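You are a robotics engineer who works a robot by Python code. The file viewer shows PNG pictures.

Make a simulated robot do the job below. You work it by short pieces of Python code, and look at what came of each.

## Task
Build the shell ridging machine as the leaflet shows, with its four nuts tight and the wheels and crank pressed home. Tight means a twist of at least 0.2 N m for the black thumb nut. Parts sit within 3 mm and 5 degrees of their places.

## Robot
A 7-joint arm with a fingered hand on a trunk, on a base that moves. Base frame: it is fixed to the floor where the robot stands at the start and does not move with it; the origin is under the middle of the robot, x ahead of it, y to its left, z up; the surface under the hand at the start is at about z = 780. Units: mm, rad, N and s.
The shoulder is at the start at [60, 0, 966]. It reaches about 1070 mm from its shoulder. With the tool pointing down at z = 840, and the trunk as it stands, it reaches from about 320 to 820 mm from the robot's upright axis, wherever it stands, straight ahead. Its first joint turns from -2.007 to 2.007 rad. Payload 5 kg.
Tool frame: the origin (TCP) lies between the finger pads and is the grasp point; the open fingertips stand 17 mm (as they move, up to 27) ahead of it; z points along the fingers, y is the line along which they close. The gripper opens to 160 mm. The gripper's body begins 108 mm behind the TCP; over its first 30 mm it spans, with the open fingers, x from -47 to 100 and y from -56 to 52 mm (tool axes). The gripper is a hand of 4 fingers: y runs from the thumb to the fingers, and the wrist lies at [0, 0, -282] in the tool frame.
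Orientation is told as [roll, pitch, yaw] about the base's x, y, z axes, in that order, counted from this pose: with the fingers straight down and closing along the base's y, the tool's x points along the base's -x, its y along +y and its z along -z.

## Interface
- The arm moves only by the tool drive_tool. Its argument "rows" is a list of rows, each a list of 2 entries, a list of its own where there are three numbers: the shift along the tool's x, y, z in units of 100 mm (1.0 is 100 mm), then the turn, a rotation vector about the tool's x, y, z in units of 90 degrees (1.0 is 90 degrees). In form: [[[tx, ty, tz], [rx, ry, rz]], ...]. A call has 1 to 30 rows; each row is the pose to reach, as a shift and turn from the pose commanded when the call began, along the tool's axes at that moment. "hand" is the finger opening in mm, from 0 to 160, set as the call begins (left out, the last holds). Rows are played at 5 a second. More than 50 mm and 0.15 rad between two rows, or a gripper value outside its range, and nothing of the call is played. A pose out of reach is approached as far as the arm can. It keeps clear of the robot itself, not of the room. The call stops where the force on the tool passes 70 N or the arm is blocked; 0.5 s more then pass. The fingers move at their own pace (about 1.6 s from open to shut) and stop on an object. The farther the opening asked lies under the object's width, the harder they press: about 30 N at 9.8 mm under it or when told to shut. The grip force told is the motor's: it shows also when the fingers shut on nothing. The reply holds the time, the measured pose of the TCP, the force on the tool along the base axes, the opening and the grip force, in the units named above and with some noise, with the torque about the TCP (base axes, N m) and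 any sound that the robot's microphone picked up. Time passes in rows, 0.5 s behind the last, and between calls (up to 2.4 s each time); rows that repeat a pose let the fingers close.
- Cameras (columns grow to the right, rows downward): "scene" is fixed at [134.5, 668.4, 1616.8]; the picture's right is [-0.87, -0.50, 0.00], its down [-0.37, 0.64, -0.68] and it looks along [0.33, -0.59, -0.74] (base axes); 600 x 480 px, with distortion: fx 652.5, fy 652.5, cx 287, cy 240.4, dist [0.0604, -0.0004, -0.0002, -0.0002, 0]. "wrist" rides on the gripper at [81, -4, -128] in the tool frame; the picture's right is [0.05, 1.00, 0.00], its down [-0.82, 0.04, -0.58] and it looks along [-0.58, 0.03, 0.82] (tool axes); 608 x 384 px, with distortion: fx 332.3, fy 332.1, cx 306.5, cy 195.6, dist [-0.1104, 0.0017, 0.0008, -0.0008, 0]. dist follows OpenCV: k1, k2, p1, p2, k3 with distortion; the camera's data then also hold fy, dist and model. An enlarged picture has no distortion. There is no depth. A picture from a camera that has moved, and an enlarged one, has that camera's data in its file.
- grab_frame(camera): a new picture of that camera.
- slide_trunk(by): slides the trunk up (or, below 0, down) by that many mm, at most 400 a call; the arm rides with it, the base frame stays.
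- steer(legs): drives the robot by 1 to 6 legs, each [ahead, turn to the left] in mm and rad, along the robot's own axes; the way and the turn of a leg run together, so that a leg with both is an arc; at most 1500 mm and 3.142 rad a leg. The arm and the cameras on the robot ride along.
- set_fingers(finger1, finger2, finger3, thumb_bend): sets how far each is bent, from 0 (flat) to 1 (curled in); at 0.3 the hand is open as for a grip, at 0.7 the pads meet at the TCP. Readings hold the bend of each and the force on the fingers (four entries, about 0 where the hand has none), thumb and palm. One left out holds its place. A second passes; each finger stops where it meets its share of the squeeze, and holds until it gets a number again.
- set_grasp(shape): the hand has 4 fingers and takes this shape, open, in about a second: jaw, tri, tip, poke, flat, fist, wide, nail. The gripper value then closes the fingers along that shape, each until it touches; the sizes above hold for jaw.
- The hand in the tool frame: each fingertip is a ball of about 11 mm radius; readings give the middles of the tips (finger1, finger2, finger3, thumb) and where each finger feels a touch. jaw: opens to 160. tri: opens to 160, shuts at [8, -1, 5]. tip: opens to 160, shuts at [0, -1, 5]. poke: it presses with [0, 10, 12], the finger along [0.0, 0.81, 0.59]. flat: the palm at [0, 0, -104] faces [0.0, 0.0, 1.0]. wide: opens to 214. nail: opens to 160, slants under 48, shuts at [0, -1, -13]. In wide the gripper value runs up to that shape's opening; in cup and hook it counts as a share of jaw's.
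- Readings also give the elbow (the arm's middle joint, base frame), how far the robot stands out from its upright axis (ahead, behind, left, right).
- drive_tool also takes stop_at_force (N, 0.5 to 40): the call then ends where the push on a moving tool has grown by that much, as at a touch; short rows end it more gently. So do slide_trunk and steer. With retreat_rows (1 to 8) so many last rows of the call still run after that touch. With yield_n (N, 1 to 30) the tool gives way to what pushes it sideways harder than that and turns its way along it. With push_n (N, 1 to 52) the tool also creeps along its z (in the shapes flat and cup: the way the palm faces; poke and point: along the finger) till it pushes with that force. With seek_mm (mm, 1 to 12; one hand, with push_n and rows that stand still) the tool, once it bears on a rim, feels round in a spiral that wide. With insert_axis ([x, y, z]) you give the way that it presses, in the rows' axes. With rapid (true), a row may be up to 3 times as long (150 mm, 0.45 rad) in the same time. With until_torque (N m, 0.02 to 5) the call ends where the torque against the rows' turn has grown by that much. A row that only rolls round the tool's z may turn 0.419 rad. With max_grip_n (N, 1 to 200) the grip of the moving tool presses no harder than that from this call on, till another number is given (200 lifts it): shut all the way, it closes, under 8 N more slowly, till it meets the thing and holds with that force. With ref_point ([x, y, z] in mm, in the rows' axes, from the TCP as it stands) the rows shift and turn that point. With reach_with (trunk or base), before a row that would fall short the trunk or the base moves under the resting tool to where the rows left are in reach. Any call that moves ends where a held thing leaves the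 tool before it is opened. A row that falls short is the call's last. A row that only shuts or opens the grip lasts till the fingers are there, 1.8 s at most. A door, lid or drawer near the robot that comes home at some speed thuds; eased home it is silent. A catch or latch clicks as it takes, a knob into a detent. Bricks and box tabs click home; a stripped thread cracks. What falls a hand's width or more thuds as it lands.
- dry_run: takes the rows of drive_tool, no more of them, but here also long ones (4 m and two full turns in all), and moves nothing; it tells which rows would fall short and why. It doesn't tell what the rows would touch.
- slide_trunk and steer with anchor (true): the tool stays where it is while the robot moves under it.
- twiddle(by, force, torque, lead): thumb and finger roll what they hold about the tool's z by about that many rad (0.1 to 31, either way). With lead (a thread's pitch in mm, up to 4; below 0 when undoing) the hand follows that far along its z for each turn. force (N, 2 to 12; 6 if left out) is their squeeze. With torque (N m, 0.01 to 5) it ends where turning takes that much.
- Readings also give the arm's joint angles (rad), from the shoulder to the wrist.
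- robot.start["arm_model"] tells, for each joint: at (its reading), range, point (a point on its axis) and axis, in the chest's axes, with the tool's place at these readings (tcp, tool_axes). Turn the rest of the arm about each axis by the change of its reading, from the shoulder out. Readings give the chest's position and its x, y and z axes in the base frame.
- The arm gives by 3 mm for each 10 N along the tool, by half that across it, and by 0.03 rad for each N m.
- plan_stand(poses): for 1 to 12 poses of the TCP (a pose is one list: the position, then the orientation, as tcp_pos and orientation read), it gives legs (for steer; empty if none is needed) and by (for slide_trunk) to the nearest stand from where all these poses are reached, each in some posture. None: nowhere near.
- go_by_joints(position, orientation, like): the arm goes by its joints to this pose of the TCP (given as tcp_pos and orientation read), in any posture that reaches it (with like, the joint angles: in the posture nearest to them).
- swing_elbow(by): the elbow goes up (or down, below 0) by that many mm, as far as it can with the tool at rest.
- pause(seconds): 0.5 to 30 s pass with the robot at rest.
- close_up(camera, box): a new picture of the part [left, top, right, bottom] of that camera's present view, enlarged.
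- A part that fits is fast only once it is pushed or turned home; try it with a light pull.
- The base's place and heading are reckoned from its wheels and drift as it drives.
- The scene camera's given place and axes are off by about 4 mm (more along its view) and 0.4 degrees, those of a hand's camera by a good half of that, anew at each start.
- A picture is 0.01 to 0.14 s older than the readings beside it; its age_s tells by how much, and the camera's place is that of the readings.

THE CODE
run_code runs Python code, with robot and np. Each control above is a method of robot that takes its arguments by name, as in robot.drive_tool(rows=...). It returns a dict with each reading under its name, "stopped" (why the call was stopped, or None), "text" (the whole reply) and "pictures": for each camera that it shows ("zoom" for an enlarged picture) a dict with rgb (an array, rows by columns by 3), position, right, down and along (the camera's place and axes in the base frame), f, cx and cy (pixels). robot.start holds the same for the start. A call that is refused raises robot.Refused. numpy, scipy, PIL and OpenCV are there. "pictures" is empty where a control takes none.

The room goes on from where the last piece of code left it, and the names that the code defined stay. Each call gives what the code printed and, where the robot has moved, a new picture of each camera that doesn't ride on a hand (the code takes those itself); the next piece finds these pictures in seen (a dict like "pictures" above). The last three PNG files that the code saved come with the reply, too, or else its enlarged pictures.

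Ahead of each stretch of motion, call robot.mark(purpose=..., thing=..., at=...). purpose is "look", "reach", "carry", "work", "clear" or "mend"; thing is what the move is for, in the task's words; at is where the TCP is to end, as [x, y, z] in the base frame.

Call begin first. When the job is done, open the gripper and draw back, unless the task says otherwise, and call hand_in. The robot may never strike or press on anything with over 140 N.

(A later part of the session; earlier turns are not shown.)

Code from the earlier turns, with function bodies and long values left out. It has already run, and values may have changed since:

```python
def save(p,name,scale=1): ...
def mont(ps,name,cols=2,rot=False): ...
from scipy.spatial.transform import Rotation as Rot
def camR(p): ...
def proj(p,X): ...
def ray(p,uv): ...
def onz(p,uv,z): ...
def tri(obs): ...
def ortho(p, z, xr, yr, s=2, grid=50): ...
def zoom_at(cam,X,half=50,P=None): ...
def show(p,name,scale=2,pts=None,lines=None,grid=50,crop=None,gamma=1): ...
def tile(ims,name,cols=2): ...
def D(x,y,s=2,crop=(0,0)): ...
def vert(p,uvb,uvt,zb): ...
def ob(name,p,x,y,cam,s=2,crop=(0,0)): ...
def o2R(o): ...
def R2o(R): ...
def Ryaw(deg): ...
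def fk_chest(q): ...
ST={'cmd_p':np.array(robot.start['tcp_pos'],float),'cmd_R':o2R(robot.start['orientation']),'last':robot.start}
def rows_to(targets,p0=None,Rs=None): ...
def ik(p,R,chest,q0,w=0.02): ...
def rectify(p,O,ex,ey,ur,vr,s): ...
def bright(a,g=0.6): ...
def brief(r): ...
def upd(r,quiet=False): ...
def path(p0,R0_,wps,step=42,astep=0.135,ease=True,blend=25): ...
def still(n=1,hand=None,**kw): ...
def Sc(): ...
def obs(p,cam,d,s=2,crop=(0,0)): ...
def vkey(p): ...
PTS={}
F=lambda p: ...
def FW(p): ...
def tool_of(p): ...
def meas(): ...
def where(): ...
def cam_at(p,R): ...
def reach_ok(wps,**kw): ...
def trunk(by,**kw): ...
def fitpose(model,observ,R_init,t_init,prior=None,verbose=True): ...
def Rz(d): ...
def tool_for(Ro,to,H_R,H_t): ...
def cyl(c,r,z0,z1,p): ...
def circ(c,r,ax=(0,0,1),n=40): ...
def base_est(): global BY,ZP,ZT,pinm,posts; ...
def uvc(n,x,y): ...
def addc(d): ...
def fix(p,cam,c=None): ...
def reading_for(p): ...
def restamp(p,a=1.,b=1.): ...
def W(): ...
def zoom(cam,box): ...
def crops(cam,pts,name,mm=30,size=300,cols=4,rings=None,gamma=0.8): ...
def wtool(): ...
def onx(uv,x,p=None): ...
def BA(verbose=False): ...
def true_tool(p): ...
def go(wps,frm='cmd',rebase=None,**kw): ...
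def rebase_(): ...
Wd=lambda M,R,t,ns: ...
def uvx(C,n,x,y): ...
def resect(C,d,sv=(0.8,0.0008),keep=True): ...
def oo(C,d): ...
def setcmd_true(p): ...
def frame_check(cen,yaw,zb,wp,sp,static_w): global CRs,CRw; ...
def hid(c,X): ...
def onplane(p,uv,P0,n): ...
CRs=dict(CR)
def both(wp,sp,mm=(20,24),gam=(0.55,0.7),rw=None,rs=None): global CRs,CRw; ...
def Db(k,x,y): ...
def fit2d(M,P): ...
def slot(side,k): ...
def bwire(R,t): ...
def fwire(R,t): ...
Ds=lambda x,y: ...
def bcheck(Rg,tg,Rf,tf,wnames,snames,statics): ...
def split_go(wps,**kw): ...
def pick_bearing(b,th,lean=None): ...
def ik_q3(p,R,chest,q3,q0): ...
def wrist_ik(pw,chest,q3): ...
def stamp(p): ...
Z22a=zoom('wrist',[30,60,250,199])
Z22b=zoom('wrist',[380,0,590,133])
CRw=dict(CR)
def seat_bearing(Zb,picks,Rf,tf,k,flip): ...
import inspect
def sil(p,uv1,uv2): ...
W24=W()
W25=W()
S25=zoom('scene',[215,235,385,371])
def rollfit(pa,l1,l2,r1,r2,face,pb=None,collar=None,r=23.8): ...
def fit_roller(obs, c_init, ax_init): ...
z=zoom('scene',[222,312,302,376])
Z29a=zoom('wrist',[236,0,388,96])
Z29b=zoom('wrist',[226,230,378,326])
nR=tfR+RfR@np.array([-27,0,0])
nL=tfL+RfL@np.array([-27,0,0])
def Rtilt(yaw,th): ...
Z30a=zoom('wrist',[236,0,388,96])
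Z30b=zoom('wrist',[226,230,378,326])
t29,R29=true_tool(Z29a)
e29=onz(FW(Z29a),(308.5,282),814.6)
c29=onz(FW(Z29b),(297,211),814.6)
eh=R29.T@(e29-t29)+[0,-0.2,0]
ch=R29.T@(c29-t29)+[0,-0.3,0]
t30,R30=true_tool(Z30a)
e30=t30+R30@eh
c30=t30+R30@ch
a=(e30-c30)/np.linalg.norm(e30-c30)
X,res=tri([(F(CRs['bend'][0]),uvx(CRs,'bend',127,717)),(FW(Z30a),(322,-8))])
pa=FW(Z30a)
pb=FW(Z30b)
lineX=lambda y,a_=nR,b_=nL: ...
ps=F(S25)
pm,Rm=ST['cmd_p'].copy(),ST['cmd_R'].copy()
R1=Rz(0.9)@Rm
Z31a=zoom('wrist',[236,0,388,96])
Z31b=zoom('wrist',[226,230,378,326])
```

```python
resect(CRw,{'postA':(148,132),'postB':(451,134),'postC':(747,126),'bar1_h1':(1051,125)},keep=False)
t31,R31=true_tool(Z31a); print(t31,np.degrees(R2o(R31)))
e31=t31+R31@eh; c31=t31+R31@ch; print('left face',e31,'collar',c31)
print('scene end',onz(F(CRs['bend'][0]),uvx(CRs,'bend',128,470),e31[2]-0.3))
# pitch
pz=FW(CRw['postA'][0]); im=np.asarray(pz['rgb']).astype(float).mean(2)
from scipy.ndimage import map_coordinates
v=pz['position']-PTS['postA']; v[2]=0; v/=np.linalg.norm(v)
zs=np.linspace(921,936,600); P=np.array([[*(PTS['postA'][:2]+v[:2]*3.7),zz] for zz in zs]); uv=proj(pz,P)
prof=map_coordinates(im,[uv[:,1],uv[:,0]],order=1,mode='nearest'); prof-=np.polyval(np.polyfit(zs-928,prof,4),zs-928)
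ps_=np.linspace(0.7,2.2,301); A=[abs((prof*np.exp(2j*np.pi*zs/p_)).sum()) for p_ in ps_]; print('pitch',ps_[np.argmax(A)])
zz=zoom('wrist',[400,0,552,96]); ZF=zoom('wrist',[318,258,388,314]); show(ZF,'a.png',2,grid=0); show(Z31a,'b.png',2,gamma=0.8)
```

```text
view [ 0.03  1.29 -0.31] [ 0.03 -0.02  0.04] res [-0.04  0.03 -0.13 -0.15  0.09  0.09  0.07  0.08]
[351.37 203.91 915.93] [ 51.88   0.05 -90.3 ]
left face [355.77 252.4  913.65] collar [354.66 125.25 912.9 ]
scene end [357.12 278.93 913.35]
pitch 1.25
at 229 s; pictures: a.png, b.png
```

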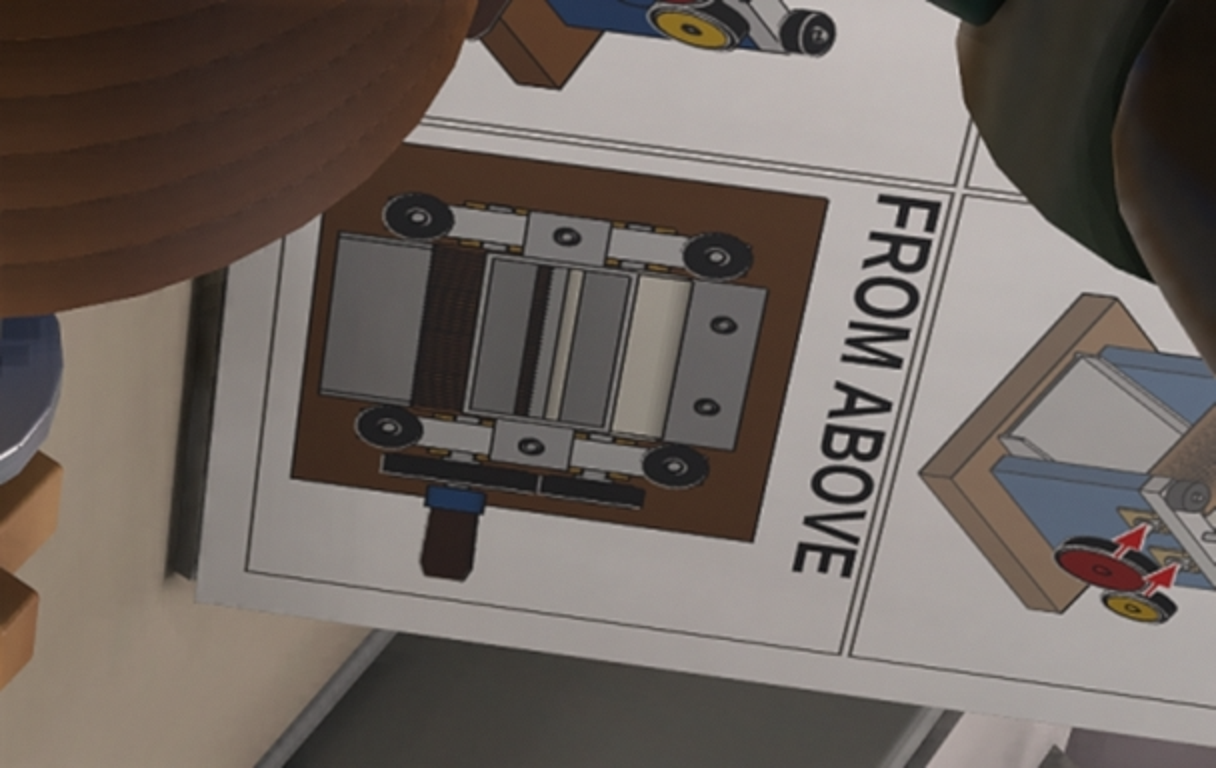

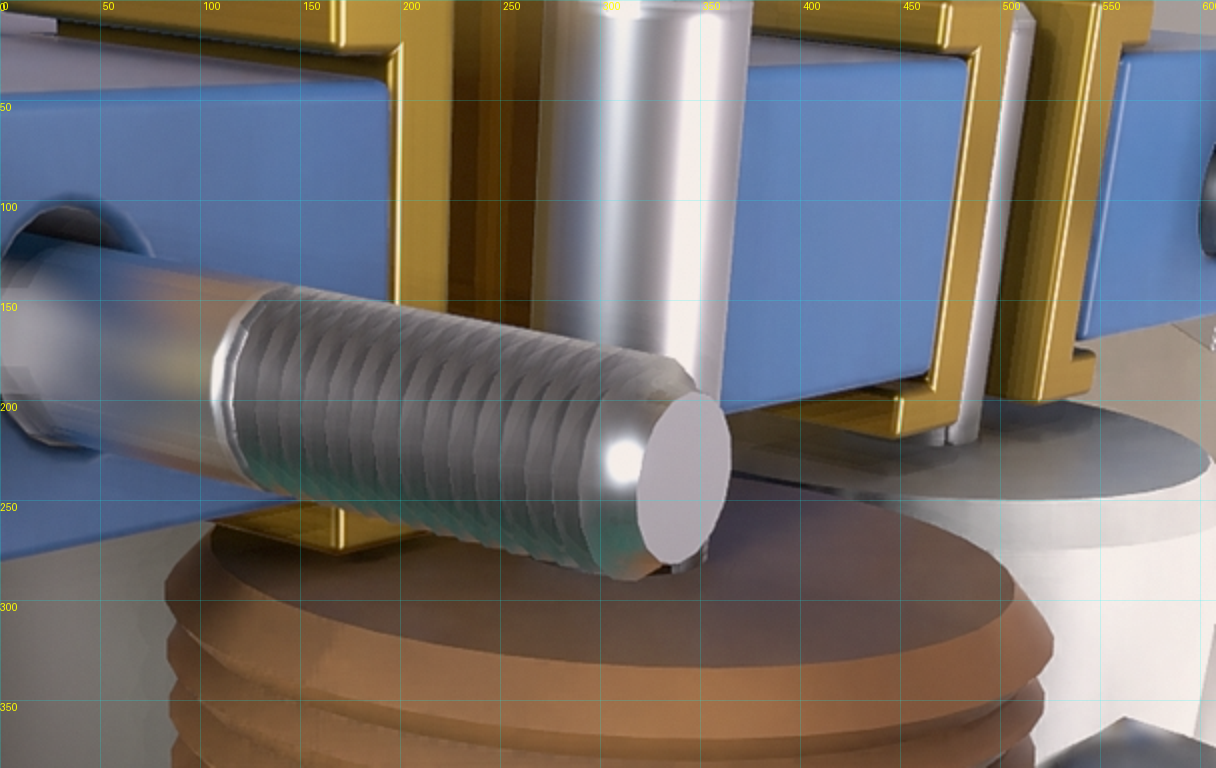

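```python
pm,Rm=ST['cmd_p'].copy(),ST['cmd_R'].copy()
r=go([(pm+[-0.3,-1.3,-1.5],Rm,2),(pm+[-0.3,-1.3,-11],Rm,4),(pm+[-0.3,-1.3,-15],Rm,2)],ease=False,stop_at_force=6,hold=2,rebase=True)
Z32a=zoom('wrist',[236,0,388,96]); Z32b=zoom('wrist',[226,230,378,326]); where()
tile([show(Z32a,None,1,gamma=0.7),show(Z32b,None,1,gamma=0.7)],'b.png',2)
z=zoom('scene',[255,305,345,377]); show(z,'a.png',2,gamma=0.6)
```

```text
t=231.0 p=[350.0, 203.1, 902.9] o=[ 51.91   0.11 -90.3 ] F=[-0.5, 1.1, 1.0] T=[-0.03, -0.01, 0.02] w=42.3 gf=19.9 ff=[6.1, 6.3, 6.1, 0.0, 18.2, 0.0] q=[-0.038, -0.084, 0.744, 2.557, -1.838, 0.639, 2.128]
  mean force: [-0.13, -0.33, 0.22] | touch: [[30.6, 23.5, 5.9], [0.5, 23.8, 6.2], [-29.9, 25.0, 4.8], [0.1, -22.7, 4.9]] | joints allow a turn about the tool's z of: [0.873, -5.236]
at [349.91 202.93 902.62] [ 51.92   0.01 -90.3 ]
at 231 s; pictures: scene, b.png, a.png
```

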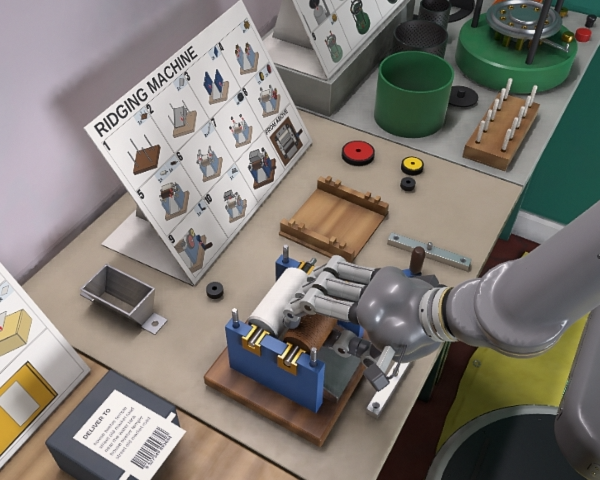

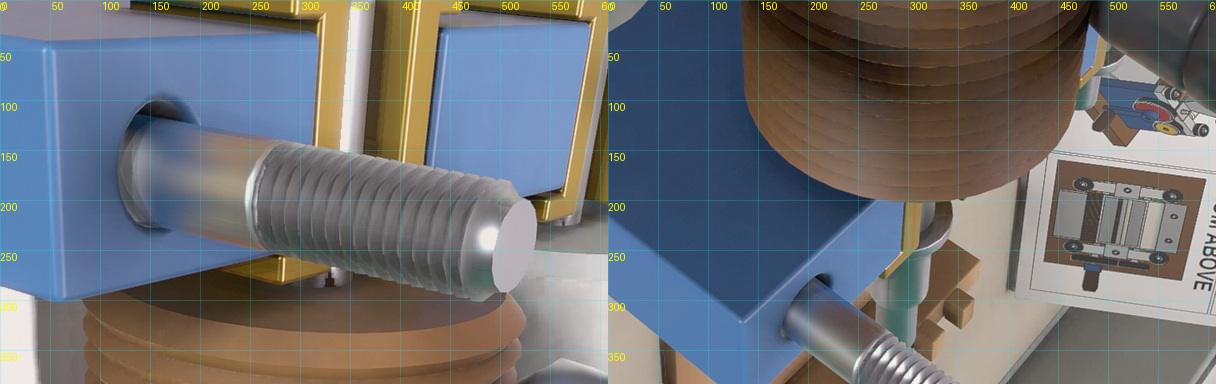

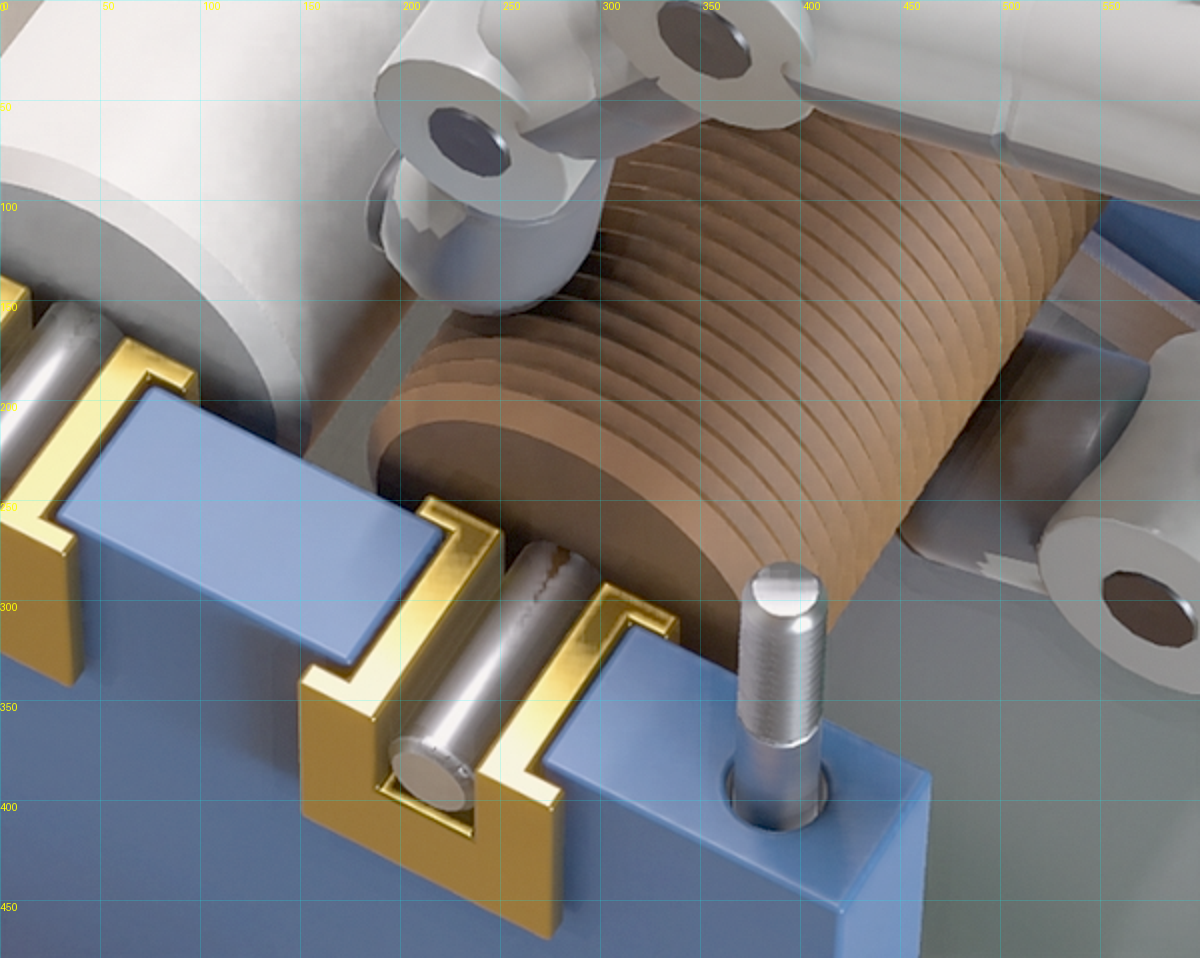

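```python
def joints_from(P,d):
    pf=FW(P); tp,tR=true_tool(P); out={}
    for n,(uv,xo) in d.items():
        X=onplane(pf,D(*uv),tp+tR[:,0]*xo,tR[:,0]); out[n]=tR.T@(X-tp); print(n,out[n])
    return out
joints_from(W24,{'tD':((400,345),14),'tP':((205,446),16.5),'fD':((891,220),42),'fP':((1064,326),43)})
ZT=781.1
im=ortho(F(Sc()),794.6,(200,400),(-140,310),2) if False else None
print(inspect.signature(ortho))
pf=FW(W25); print('bar1 holes',onz(pf,D(215,128),794.5),onz(pf,D(265,369),794.5),'pin',onz(pf,D(226,272),808.5))
print('plate edge',onz(pf,D(297,75),807.7),onz(pf,D(328,290),807.7))
zb1=zoom('scene',[345,325,445,425]); show(zb1,'a.png',2,gamma=0.8)
show(Z22a,'b.png',2,gamma=0.8); show(Z22b,'c.png',2,gamma=0.8)
```

```text
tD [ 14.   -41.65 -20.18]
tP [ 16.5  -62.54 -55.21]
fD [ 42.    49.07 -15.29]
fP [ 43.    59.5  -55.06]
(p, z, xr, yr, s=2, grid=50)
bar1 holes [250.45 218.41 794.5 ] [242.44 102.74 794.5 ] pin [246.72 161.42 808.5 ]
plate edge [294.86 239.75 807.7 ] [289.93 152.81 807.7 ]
at 231 s; pictures: a.png, b.png, c.png
```

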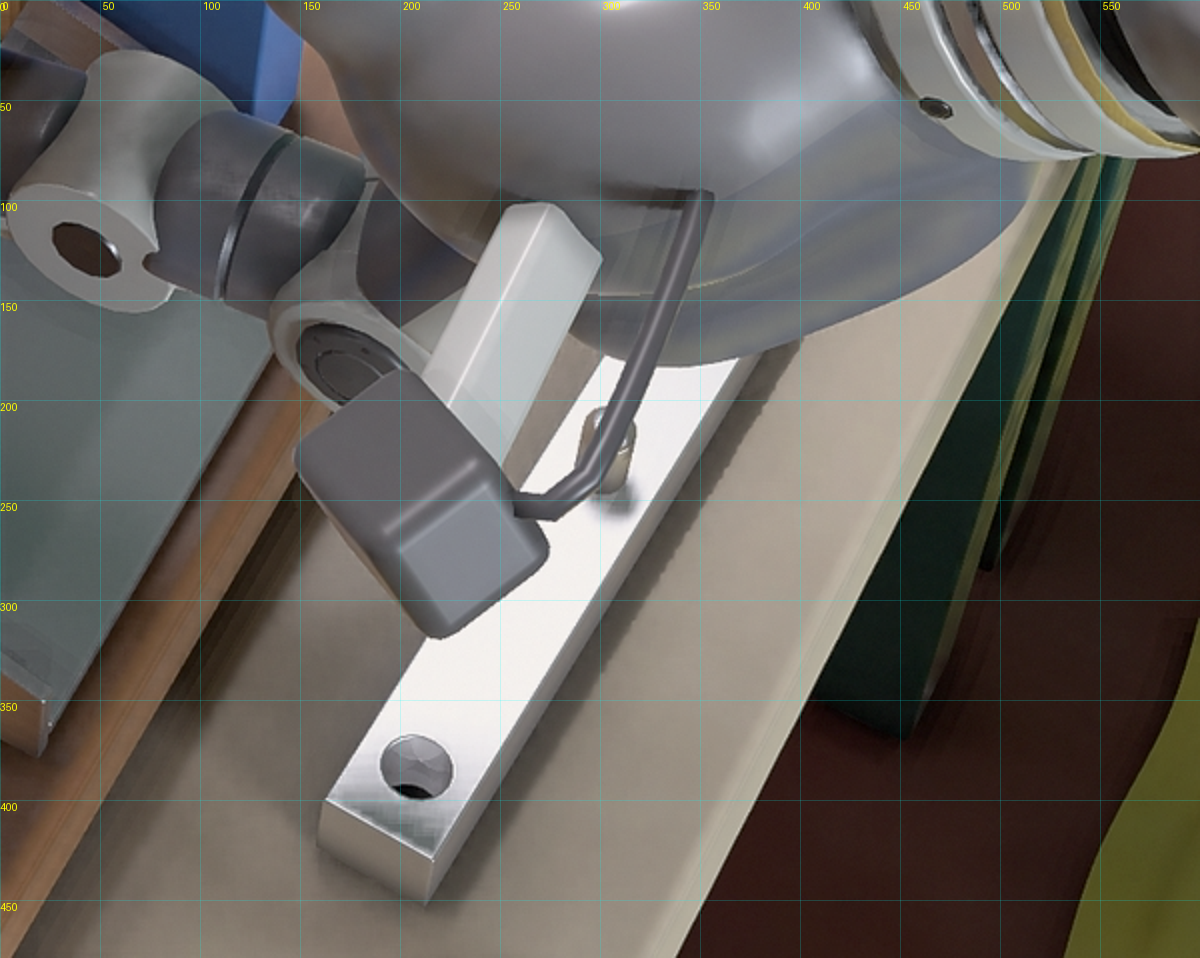

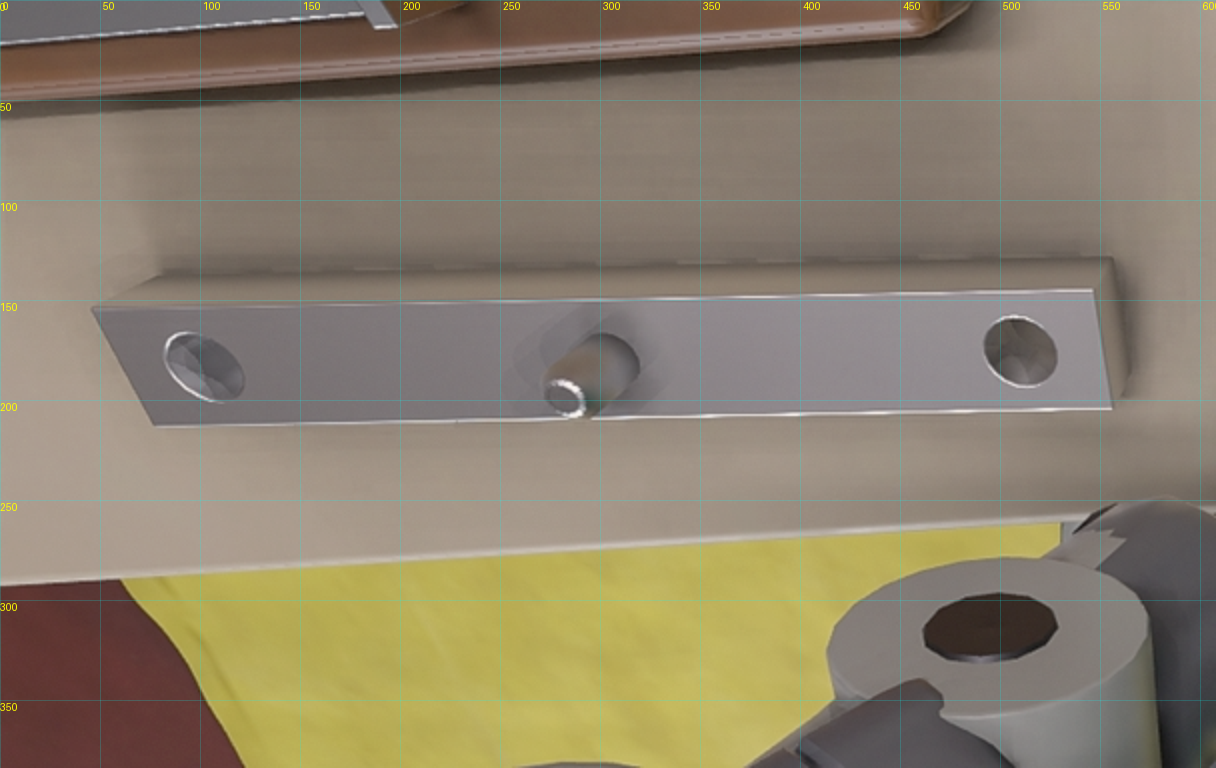

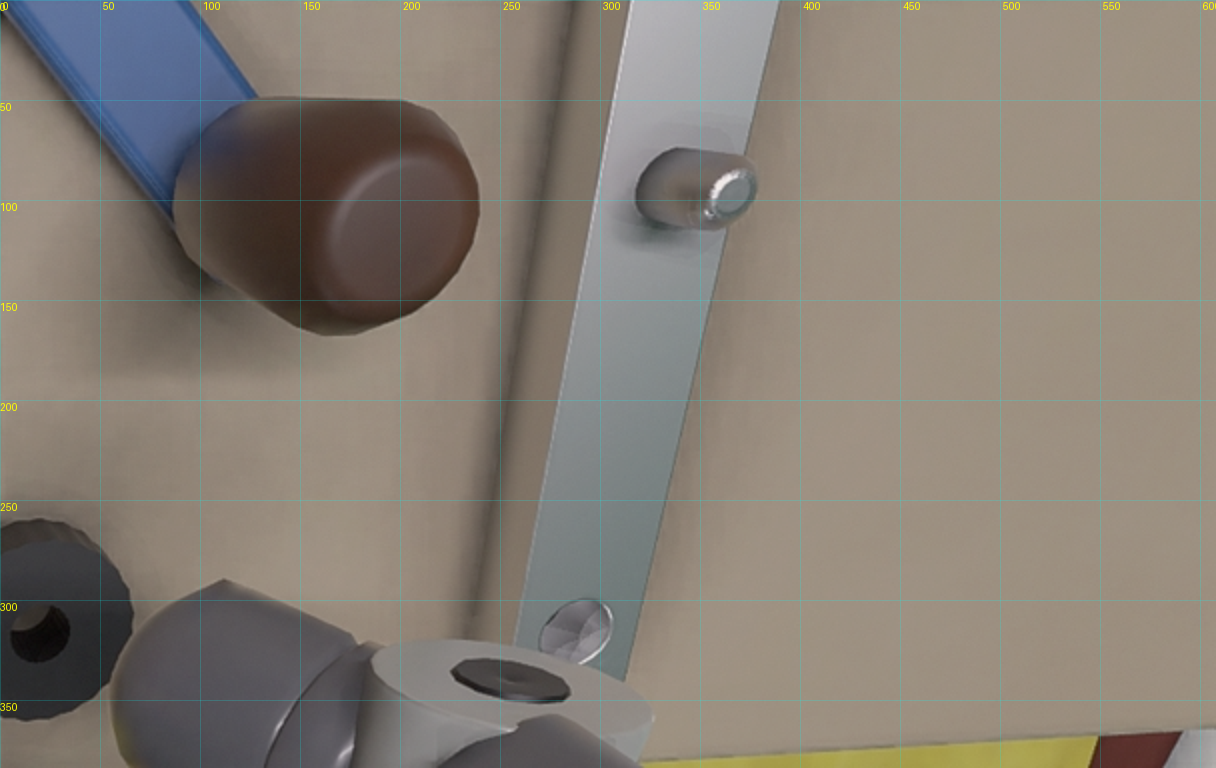

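```python
pa=FW(Z22a)
for n,uv,zz in [('h2',(205,367),794.5),('h1',(1021,351),794.5),('c1',(92,309),794.5),('c2',(153,426),794.5),('c3',(1093,290),794.5),('c4',(1112,409),794.5),('plate',(0,92),807.7),('plate2',(920,28),807.7),('chute lip',(0,42),812),('chute lip',(360,13),812),('tab edge',(0,583),781.1)]:
    print(n,onz(pa,D(*uv),zz))
ps=F(zb1); print('h2 scene',onz(ps,D(417,767),794.5), 'tri',tri([(ps,D(417,767)),(pa,D(205,367))]))
print('chute corner',tri([(ps,D(44,700)),(FW(W25),D(75,118))]) if False else '')
pb=FW(Z22b)
for n,uv,zz in [('bar2 h2',(576,632),794.5),('pin top',(733,193),808.5),('handle top',(400,228),836),('nutC',(40,633),795.4)]:
    print(n,onz(pb,D(*uv),zz))
print(PTS['bar2_h1'])
```

```text
h2 [250.33 217.88 794.5 ]
h1 [242.82 102.21 794.5 ]
c1 [259.71 228.84 794.5 ]
c2 [242.42 230.28 794.5 ]
c3 [250.56  90.13 794.5 ]
c4 [233.18  91.36 794.5 ]
plate [289.78 211.8  807.7 ]
plate2 [287.38  99.61 807.7 ]
chute lip [295.61 204.48 812.  ]
chute lip [295.06 161.53 812.  ]
tab edge [213.4  283.47 781.1 ]
h2 scene [250.26 217.9  794.5 ] tri (array([250.29, 217.9 , 794.47]), array([0.03, 0.03]))
chute corner 
bar2 h2 [233.93 -94.56 794.5 ]
pin top [291.89 -90.95 808.5 ]
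handle top [295.34 -41.14 836.  ]
nutC [240.85 -15.44 795.4 ]
[349.37 -87.51 794.61]
at 231 s; pictures: none, as the robot has not moved
```

```python
def Rtx(R,deg): return R@Rot.from_rotvec([np.radians(deg),0,0]).as_matrix()
b2c=np.array([291.65,-91.05]); u2=np.array([np.cos(np.radians(3.5)),np.sin(np.radians(3.5))])
Rb2=Rtx(Ryaw(-176.5),-2.5); print(Rb2)
G2=np.r_[b2c-22*u2,792.8]-Rb2@np.array([0,-1,5.]); print(G2)
pm,Rm=ST['cmd_p'].copy(),ST['cmd_R'].copy()
wps=[(pm+[-7,0,7],Rtilt(-90.3,51),6),(pm+[-11,0,40],Rtilt(-90.3,48),20),(pm+[-14,-15,95],Rtilt(-95,36),42),(np.array([305,60,1000.]),Rtilt(-130,12),45),(np.array([G2[0]+3,G2[1]+15,925]),Rtx(Ryaw(-168),-2.5),42),(G2+[0,0,70],Rb2,30)]
r=go(wps,dry=True)
Rb1=Rtx(Ryaw(-273.7),-2.5)
r=go(wps+[(np.array([380,136,960.]),Ryaw(-181)),(np.array([246,172,960.]),Ryaw(-230)),(np.array([246,172,799.]),Rb1)],dry=True)
```

```text
[[ 1.    0.06  0.  ]
 [ 0.06 -1.   -0.04]
 [ 0.    0.04 -1.  ]]
[269.74 -93.17 797.84]
19 rows; every row is in reach
fingertips at the last pose, as now bent (base frame): [[301.0, -123.0, 862.0], [272.0, -125.0, 861.0], [242.0, -127.0, 862.0], [268.0, -61.0, 861.0]]
37 rows; would fall short: row 18, 19 (row 18: joint 7 at its end (1 is at the shoulder); short by 34.0 mm and 0.192 rad; another posture of the arm reaches the last pose; with reach_with the robot looks for a place from which the rows are in reach)
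fingertips at the last pose, as now bent (base frame): [[212.0, 145.0, 793.0], [214.0, 175.0, 792.0], [216.0, 204.0, 793.0], [278.0, 170.0, 792.0]]
at 231 s; pictures: scene
```

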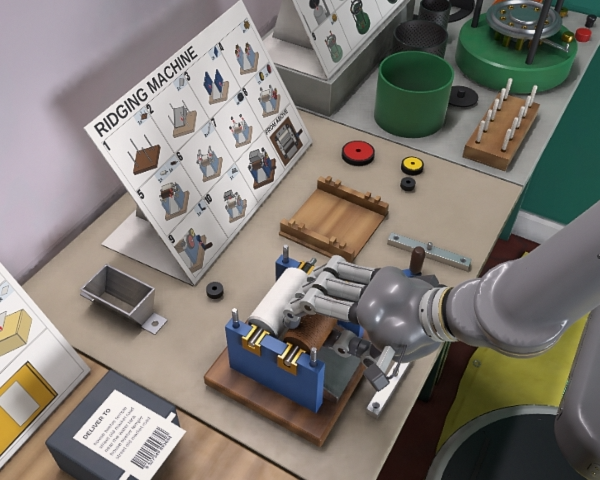

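```python
robot.mark(purpose='clear',thing='brown roller',at=list(pm+[-11,0,40]))
r=still(2,hand=72)
r=go(wps[:2],ease=False)
print(r['gripper_width'])
if not r['stopped']:
    robot.mark(purpose='reach',thing='bar',at=list(G2))
    r=go(wps[2:],hand=32,hold=3)
W33=W(); show(W33,'a.png',2,gamma=0.8); where()
show(zoom('scene',[215,235,385,371]),'b.png',2,gamma=0.8)
```

```text
t=232.6 p=[351.1, 203.3, 900.5] o=[ 51.91   0.11 -90.3 ] F=[-0.9, -0.2, 0.1] T=[0.02, 0.01, -0.03] w=70.9 gf=0.1 ff=[0.0, 0.1, 0.0, 0.0, 0.1, 0.0] q=[-0.038, -0.082, 0.744, 2.559, -1.847, 0.639, 2.135]
  mean force: [-0.35, 0.33, 0.72] | joints allow a turn about the tool's z of: [0.873, -5.236]
t=233.9 p=[338.4, 202.1, 941.7] o=[ 48.13   0.11 -90.24] F=[-0.4, -0.2, -0.9] T=[0.01, -0.01, 0.01] w=71.2 gf=0.0 ff=[0.1, 0.1, 0.1, 0.0, 0.0, 0.0] q=[-0.101, -0.241, 0.632, 2.499, -1.293, 0.511, 1.627]
  joints allow a turn about the tool's z of: [0.524, -4.538]
71.2
t=237.8 p=[269.8, -91.7, 867.3] o=[   2.35   -0.06 -176.41] F=[0.0, -0.8, 0.4] T=[0.02, -0.01, 0.0] w=31.3 gf=0.0 ff=[0.0, 0.0, 0.1, 0.1, 0.0, 0.0] q=[0.031, -0.052, -0.199, 2.309, -0.339, 1.023, 1.047]
  mean force: [0.07, -0.23, -0.03] | joints allow a turn about the tool's z of: [1.92, -4.014]
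at [269.85 -91.75 866.8 ] [   2.36   -0.02 -176.41]
at 238 s; pictures: scene, a.png, b.png
```

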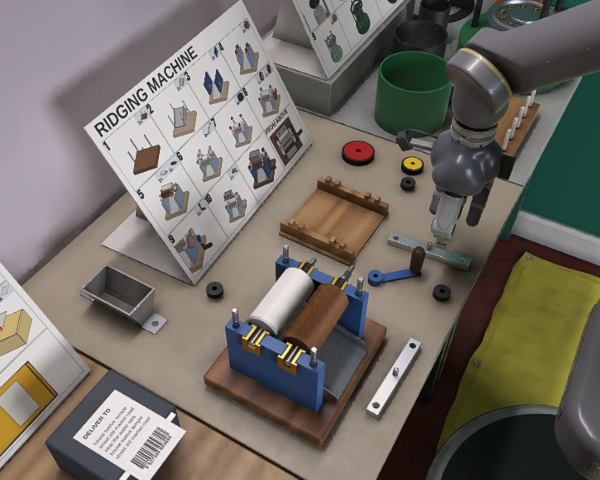

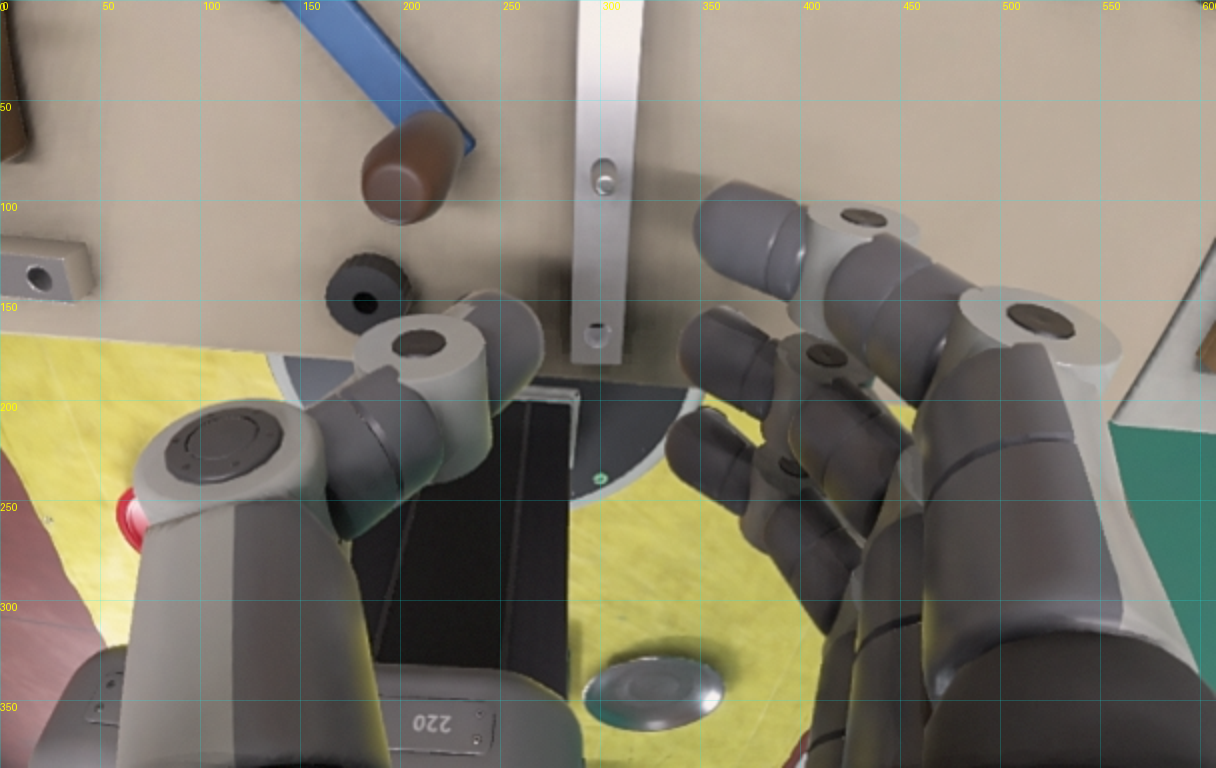

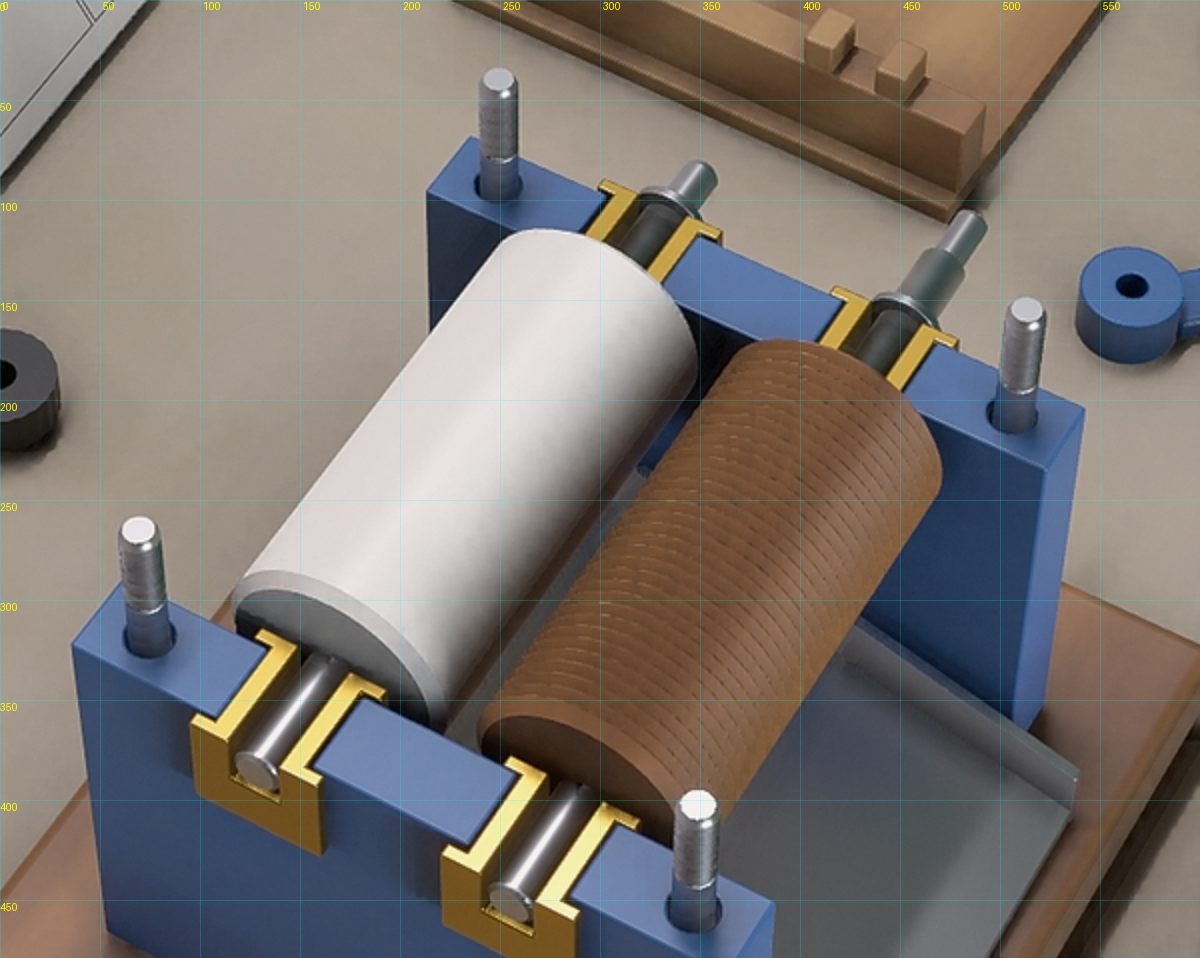

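```python
Z33=zoom('wrist',[160,40,360,190]); show(Z33,'a.png',2,gamma=0.8)
pf=FW(W33)
print(onz(pf,D(597,333),794.5),onz(pf,D(605,185),808.5),onz(pf,D(395,191),836),onz(pf,D(365,303),795.4),onz(pf,D(39,278),794.5))
joints_from(W33,{'tD':((419,342),14),'tP':((224,443),16.5),'fD':((864,217),42),'fP':((1041,321),43)})
```

```text
[234.81 -93.32 794.5 ] [291.76 -89.81 808.5 ] [294.6  -37.05 836.  ] [240.68 -14.09 795.4 ] [242.87 103.72 794.5 ]
tD [ 14.   -38.25 -18.82]
tP [ 16.5  -59.88 -54.29]
fD [ 42.    44.09 -14.74]
fP [ 43.    56.5  -54.04]
at 238 s; pictures: a.png
```

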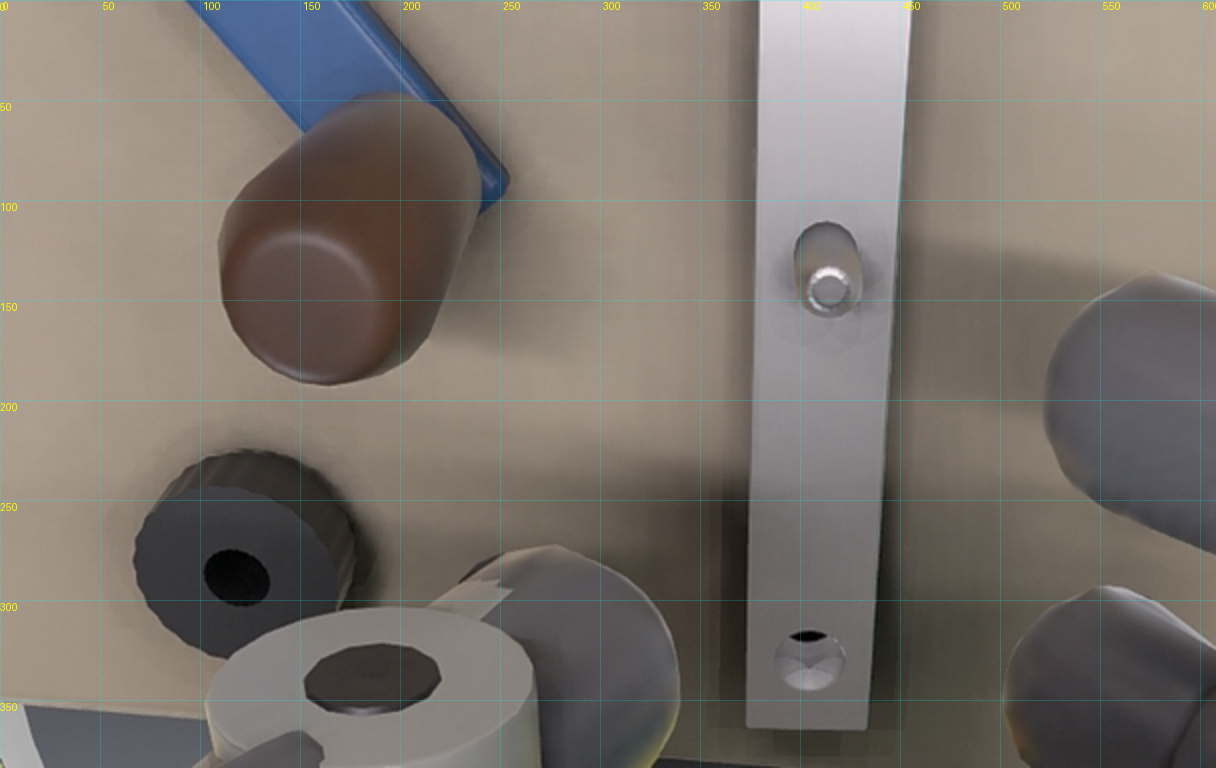

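```python
pz=FW(Z33)
o1=onz(pz,D(237,577),795.4); print('nutC',o1,'hole',onz(pz,D(810,661),794.5),'pin',onz(pz,D(829,291),808.5))
off=np.array([0.2,1.3,0])
p2=dict(pz); p2['position']=pz['position']-off
print('handle top',tri([(p2,D(308,305)),(FW(Z22b),D(400,228))]))
print('pin top',tri([(p2,D(829,291)),(FW(Z22b),D(733,193))]))
zs=zoom('scene',[360,225,460,305]); show(zs,'a.png',2,gamma=0.8)
```

```text
nutC [240.63 -14.32 795.4 ] hole [233.54 -93.72 794.5 ] pin [291.49 -90.03 808.5 ]
handle top (array([295.58, -39.46, 840.38]), array([0.38, 0.38]))
pin top (array([291.55, -91.24, 808.29]), array([0.33, 0.33]))
at 238 s; pictures: a.png
```

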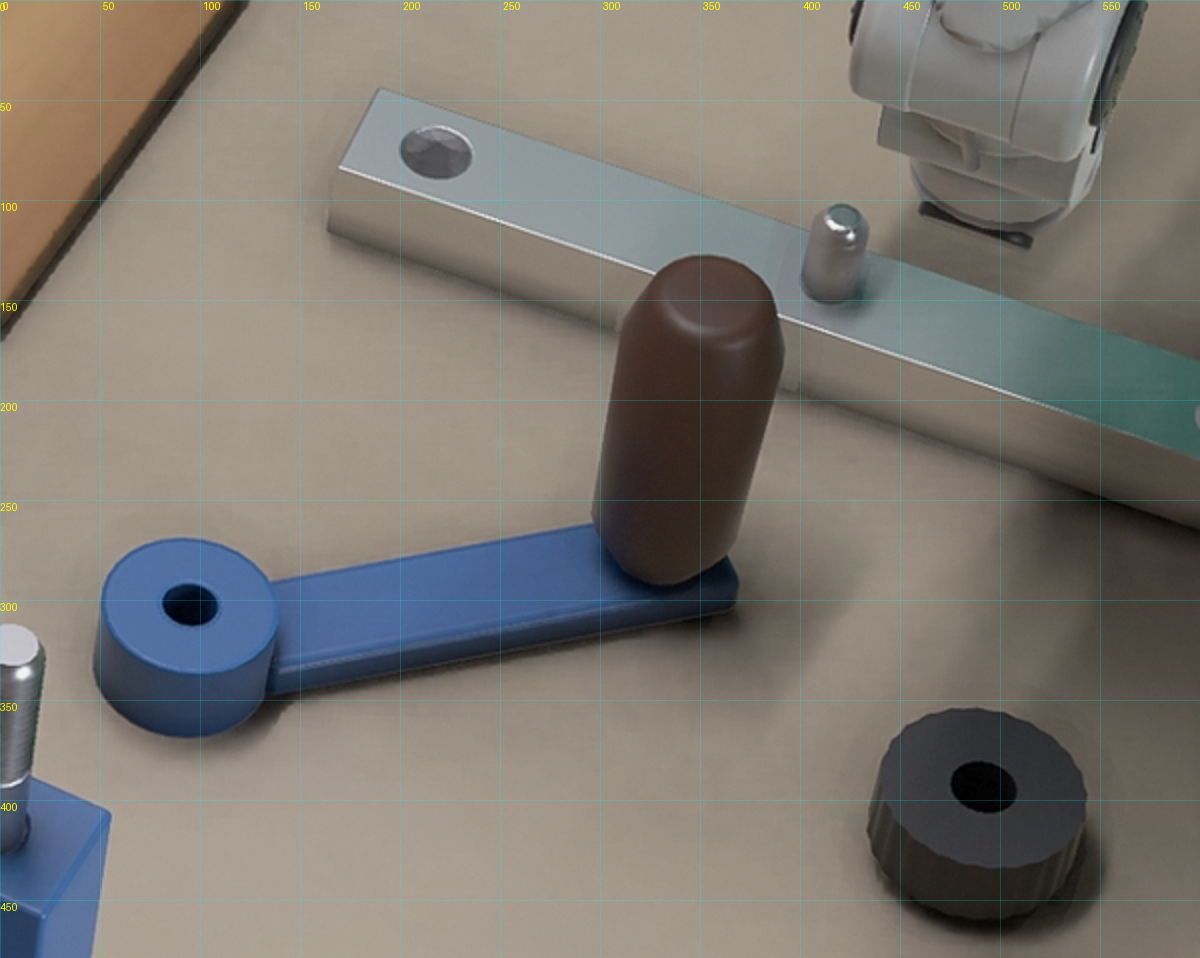

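```python
pm,Rm=ST['cmd_p'].copy(),ST['cmd_R'].copy()
go([(np.array([269.5,-91.9,808]),Rb2,22)],quiet=True)
r=go([(np.array([269.5,-91.9,795]),Rb2,3)],ease=False,stop_at_force=2.5,hold=1)
W34=W(); show(W34,'a.png',2,gamma=0.8); where(); print(r['fingertips'])
```

```text
t=240.6 p=[270.1, -92.6, 802.1] o=[   2.81    0.06 -176.93] F=[0.8, 1.0, -0.8] T=[0.01, -0.04, 0.0] w=31.6 gf=0.0 ff=[0.0, 0.0, 0.0, 0.0, 0.0, 0.0] q=[0.035, 0.073, -0.202, 2.379, -0.255, 0.785, 1.112]
  STOPPED: stopped in row 5: the force on the tool changed by as much as was asked; the commanded pose now lies on the row's line, as far along as the tool got
  joints allow a turn about the tool's z of: [1.92, -4.014] | stopped in row 5: the force on the tool changed by as much as was asked; the commanded pose now lies on the row's line, as far along as the tool got
at [270.06 -92.79 801.88] [   2.79    0.05 -176.86]
[[30.5, 26.1, 6.9], [0.1, 26.5, 6.4], [-31.2, 27.0, 6.9], [0.4, -28.2, 4.1]]
at 241 s; pictures: scene, a.png
```

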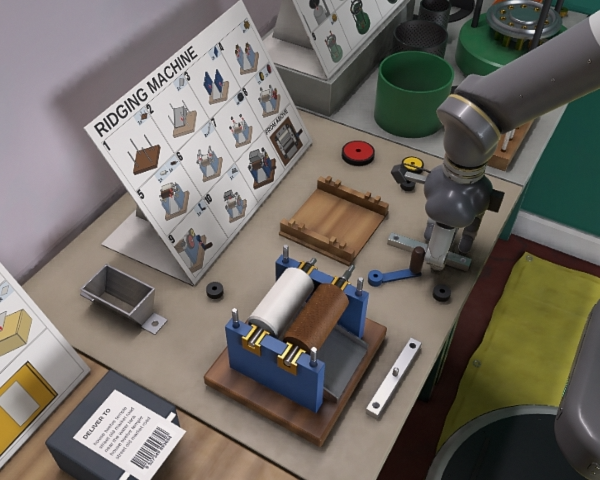

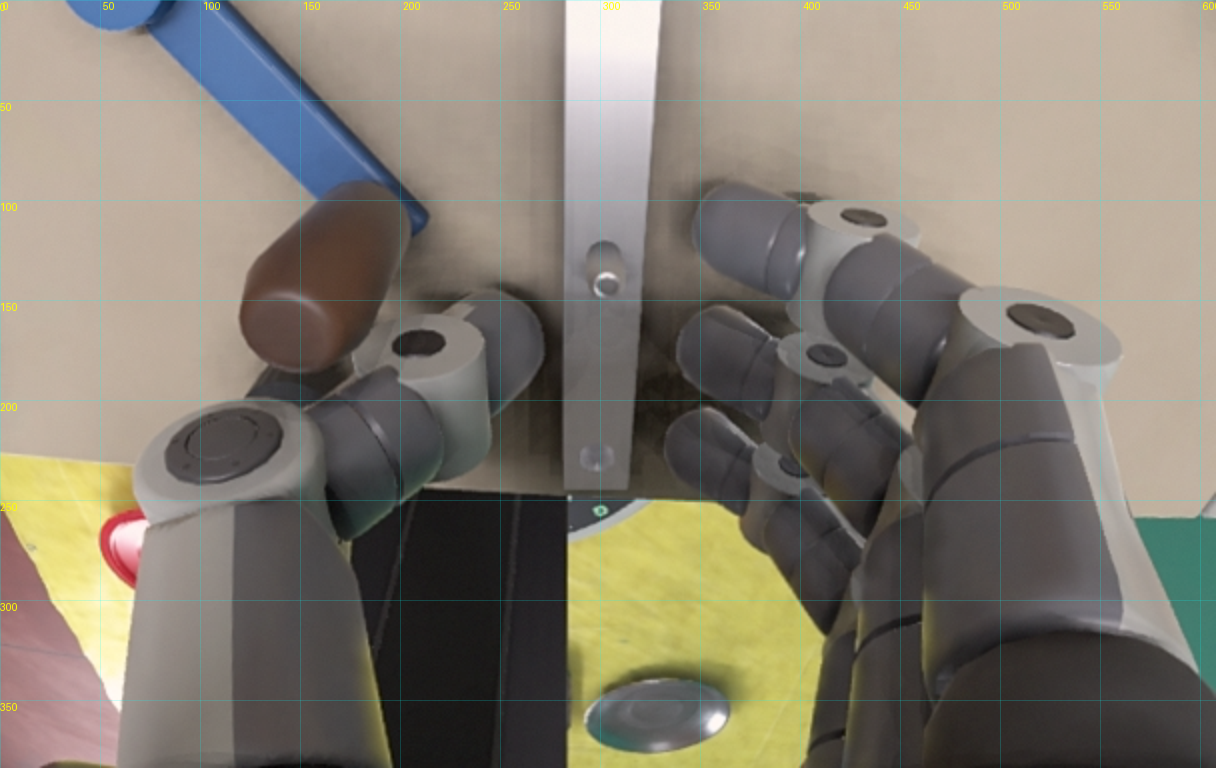

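```python
pm,Rm=ST['cmd_p'].copy(),ST['cmd_R'].copy()
r=go([(np.array([269.8,-92.3,799.0]),Rb2,3)],ease=False,hold=3,hand=5,max_grip_n=36)
print(r['fingertips'])
Z35=zoom('wrist',[226,60,388,260]); show(Z35,'a.png',2,gamma=0.8); where()
zs=zoom('scene',[385,215,475,287]); show(zs,'b.png',2,gamma=0.8)
```

```text
t=241.7 p=[269.9, -91.1, 798.6] o=[   2.06   -0.11 -176.3 ] F=[1.2, -0.4, 1.9] T=[0.02, 0.02, 0.0] w=15.2 gf=29.9 ff=[9.5, 9.5, 9.2, 0.0, 30.5, 0.1] q=[0.04, 0.079, -0.202, 2.381, -0.236, 0.784, 1.086]
  mean force: [0.42, 1.54, 3.8] | touch: [[29.5, 9.2, 5.3], [0.4, 8.8, 4.9], [-30.3, 9.0, 4.4], [0.4, -10.4, 4.4]] | joints allow a turn about the tool's z of: [1.92, -4.014]
[[30.3, 17.0, 5.9], [0.3, 17.5, 5.6], [-29.8, 16.6, 6.8], [0.7, -18.0, 2.8]]
at [269.58 -91.22 798.58] [   2.17   -0.08 -176.28]
at 242 s; pictures: scene, a.png, b.png
```

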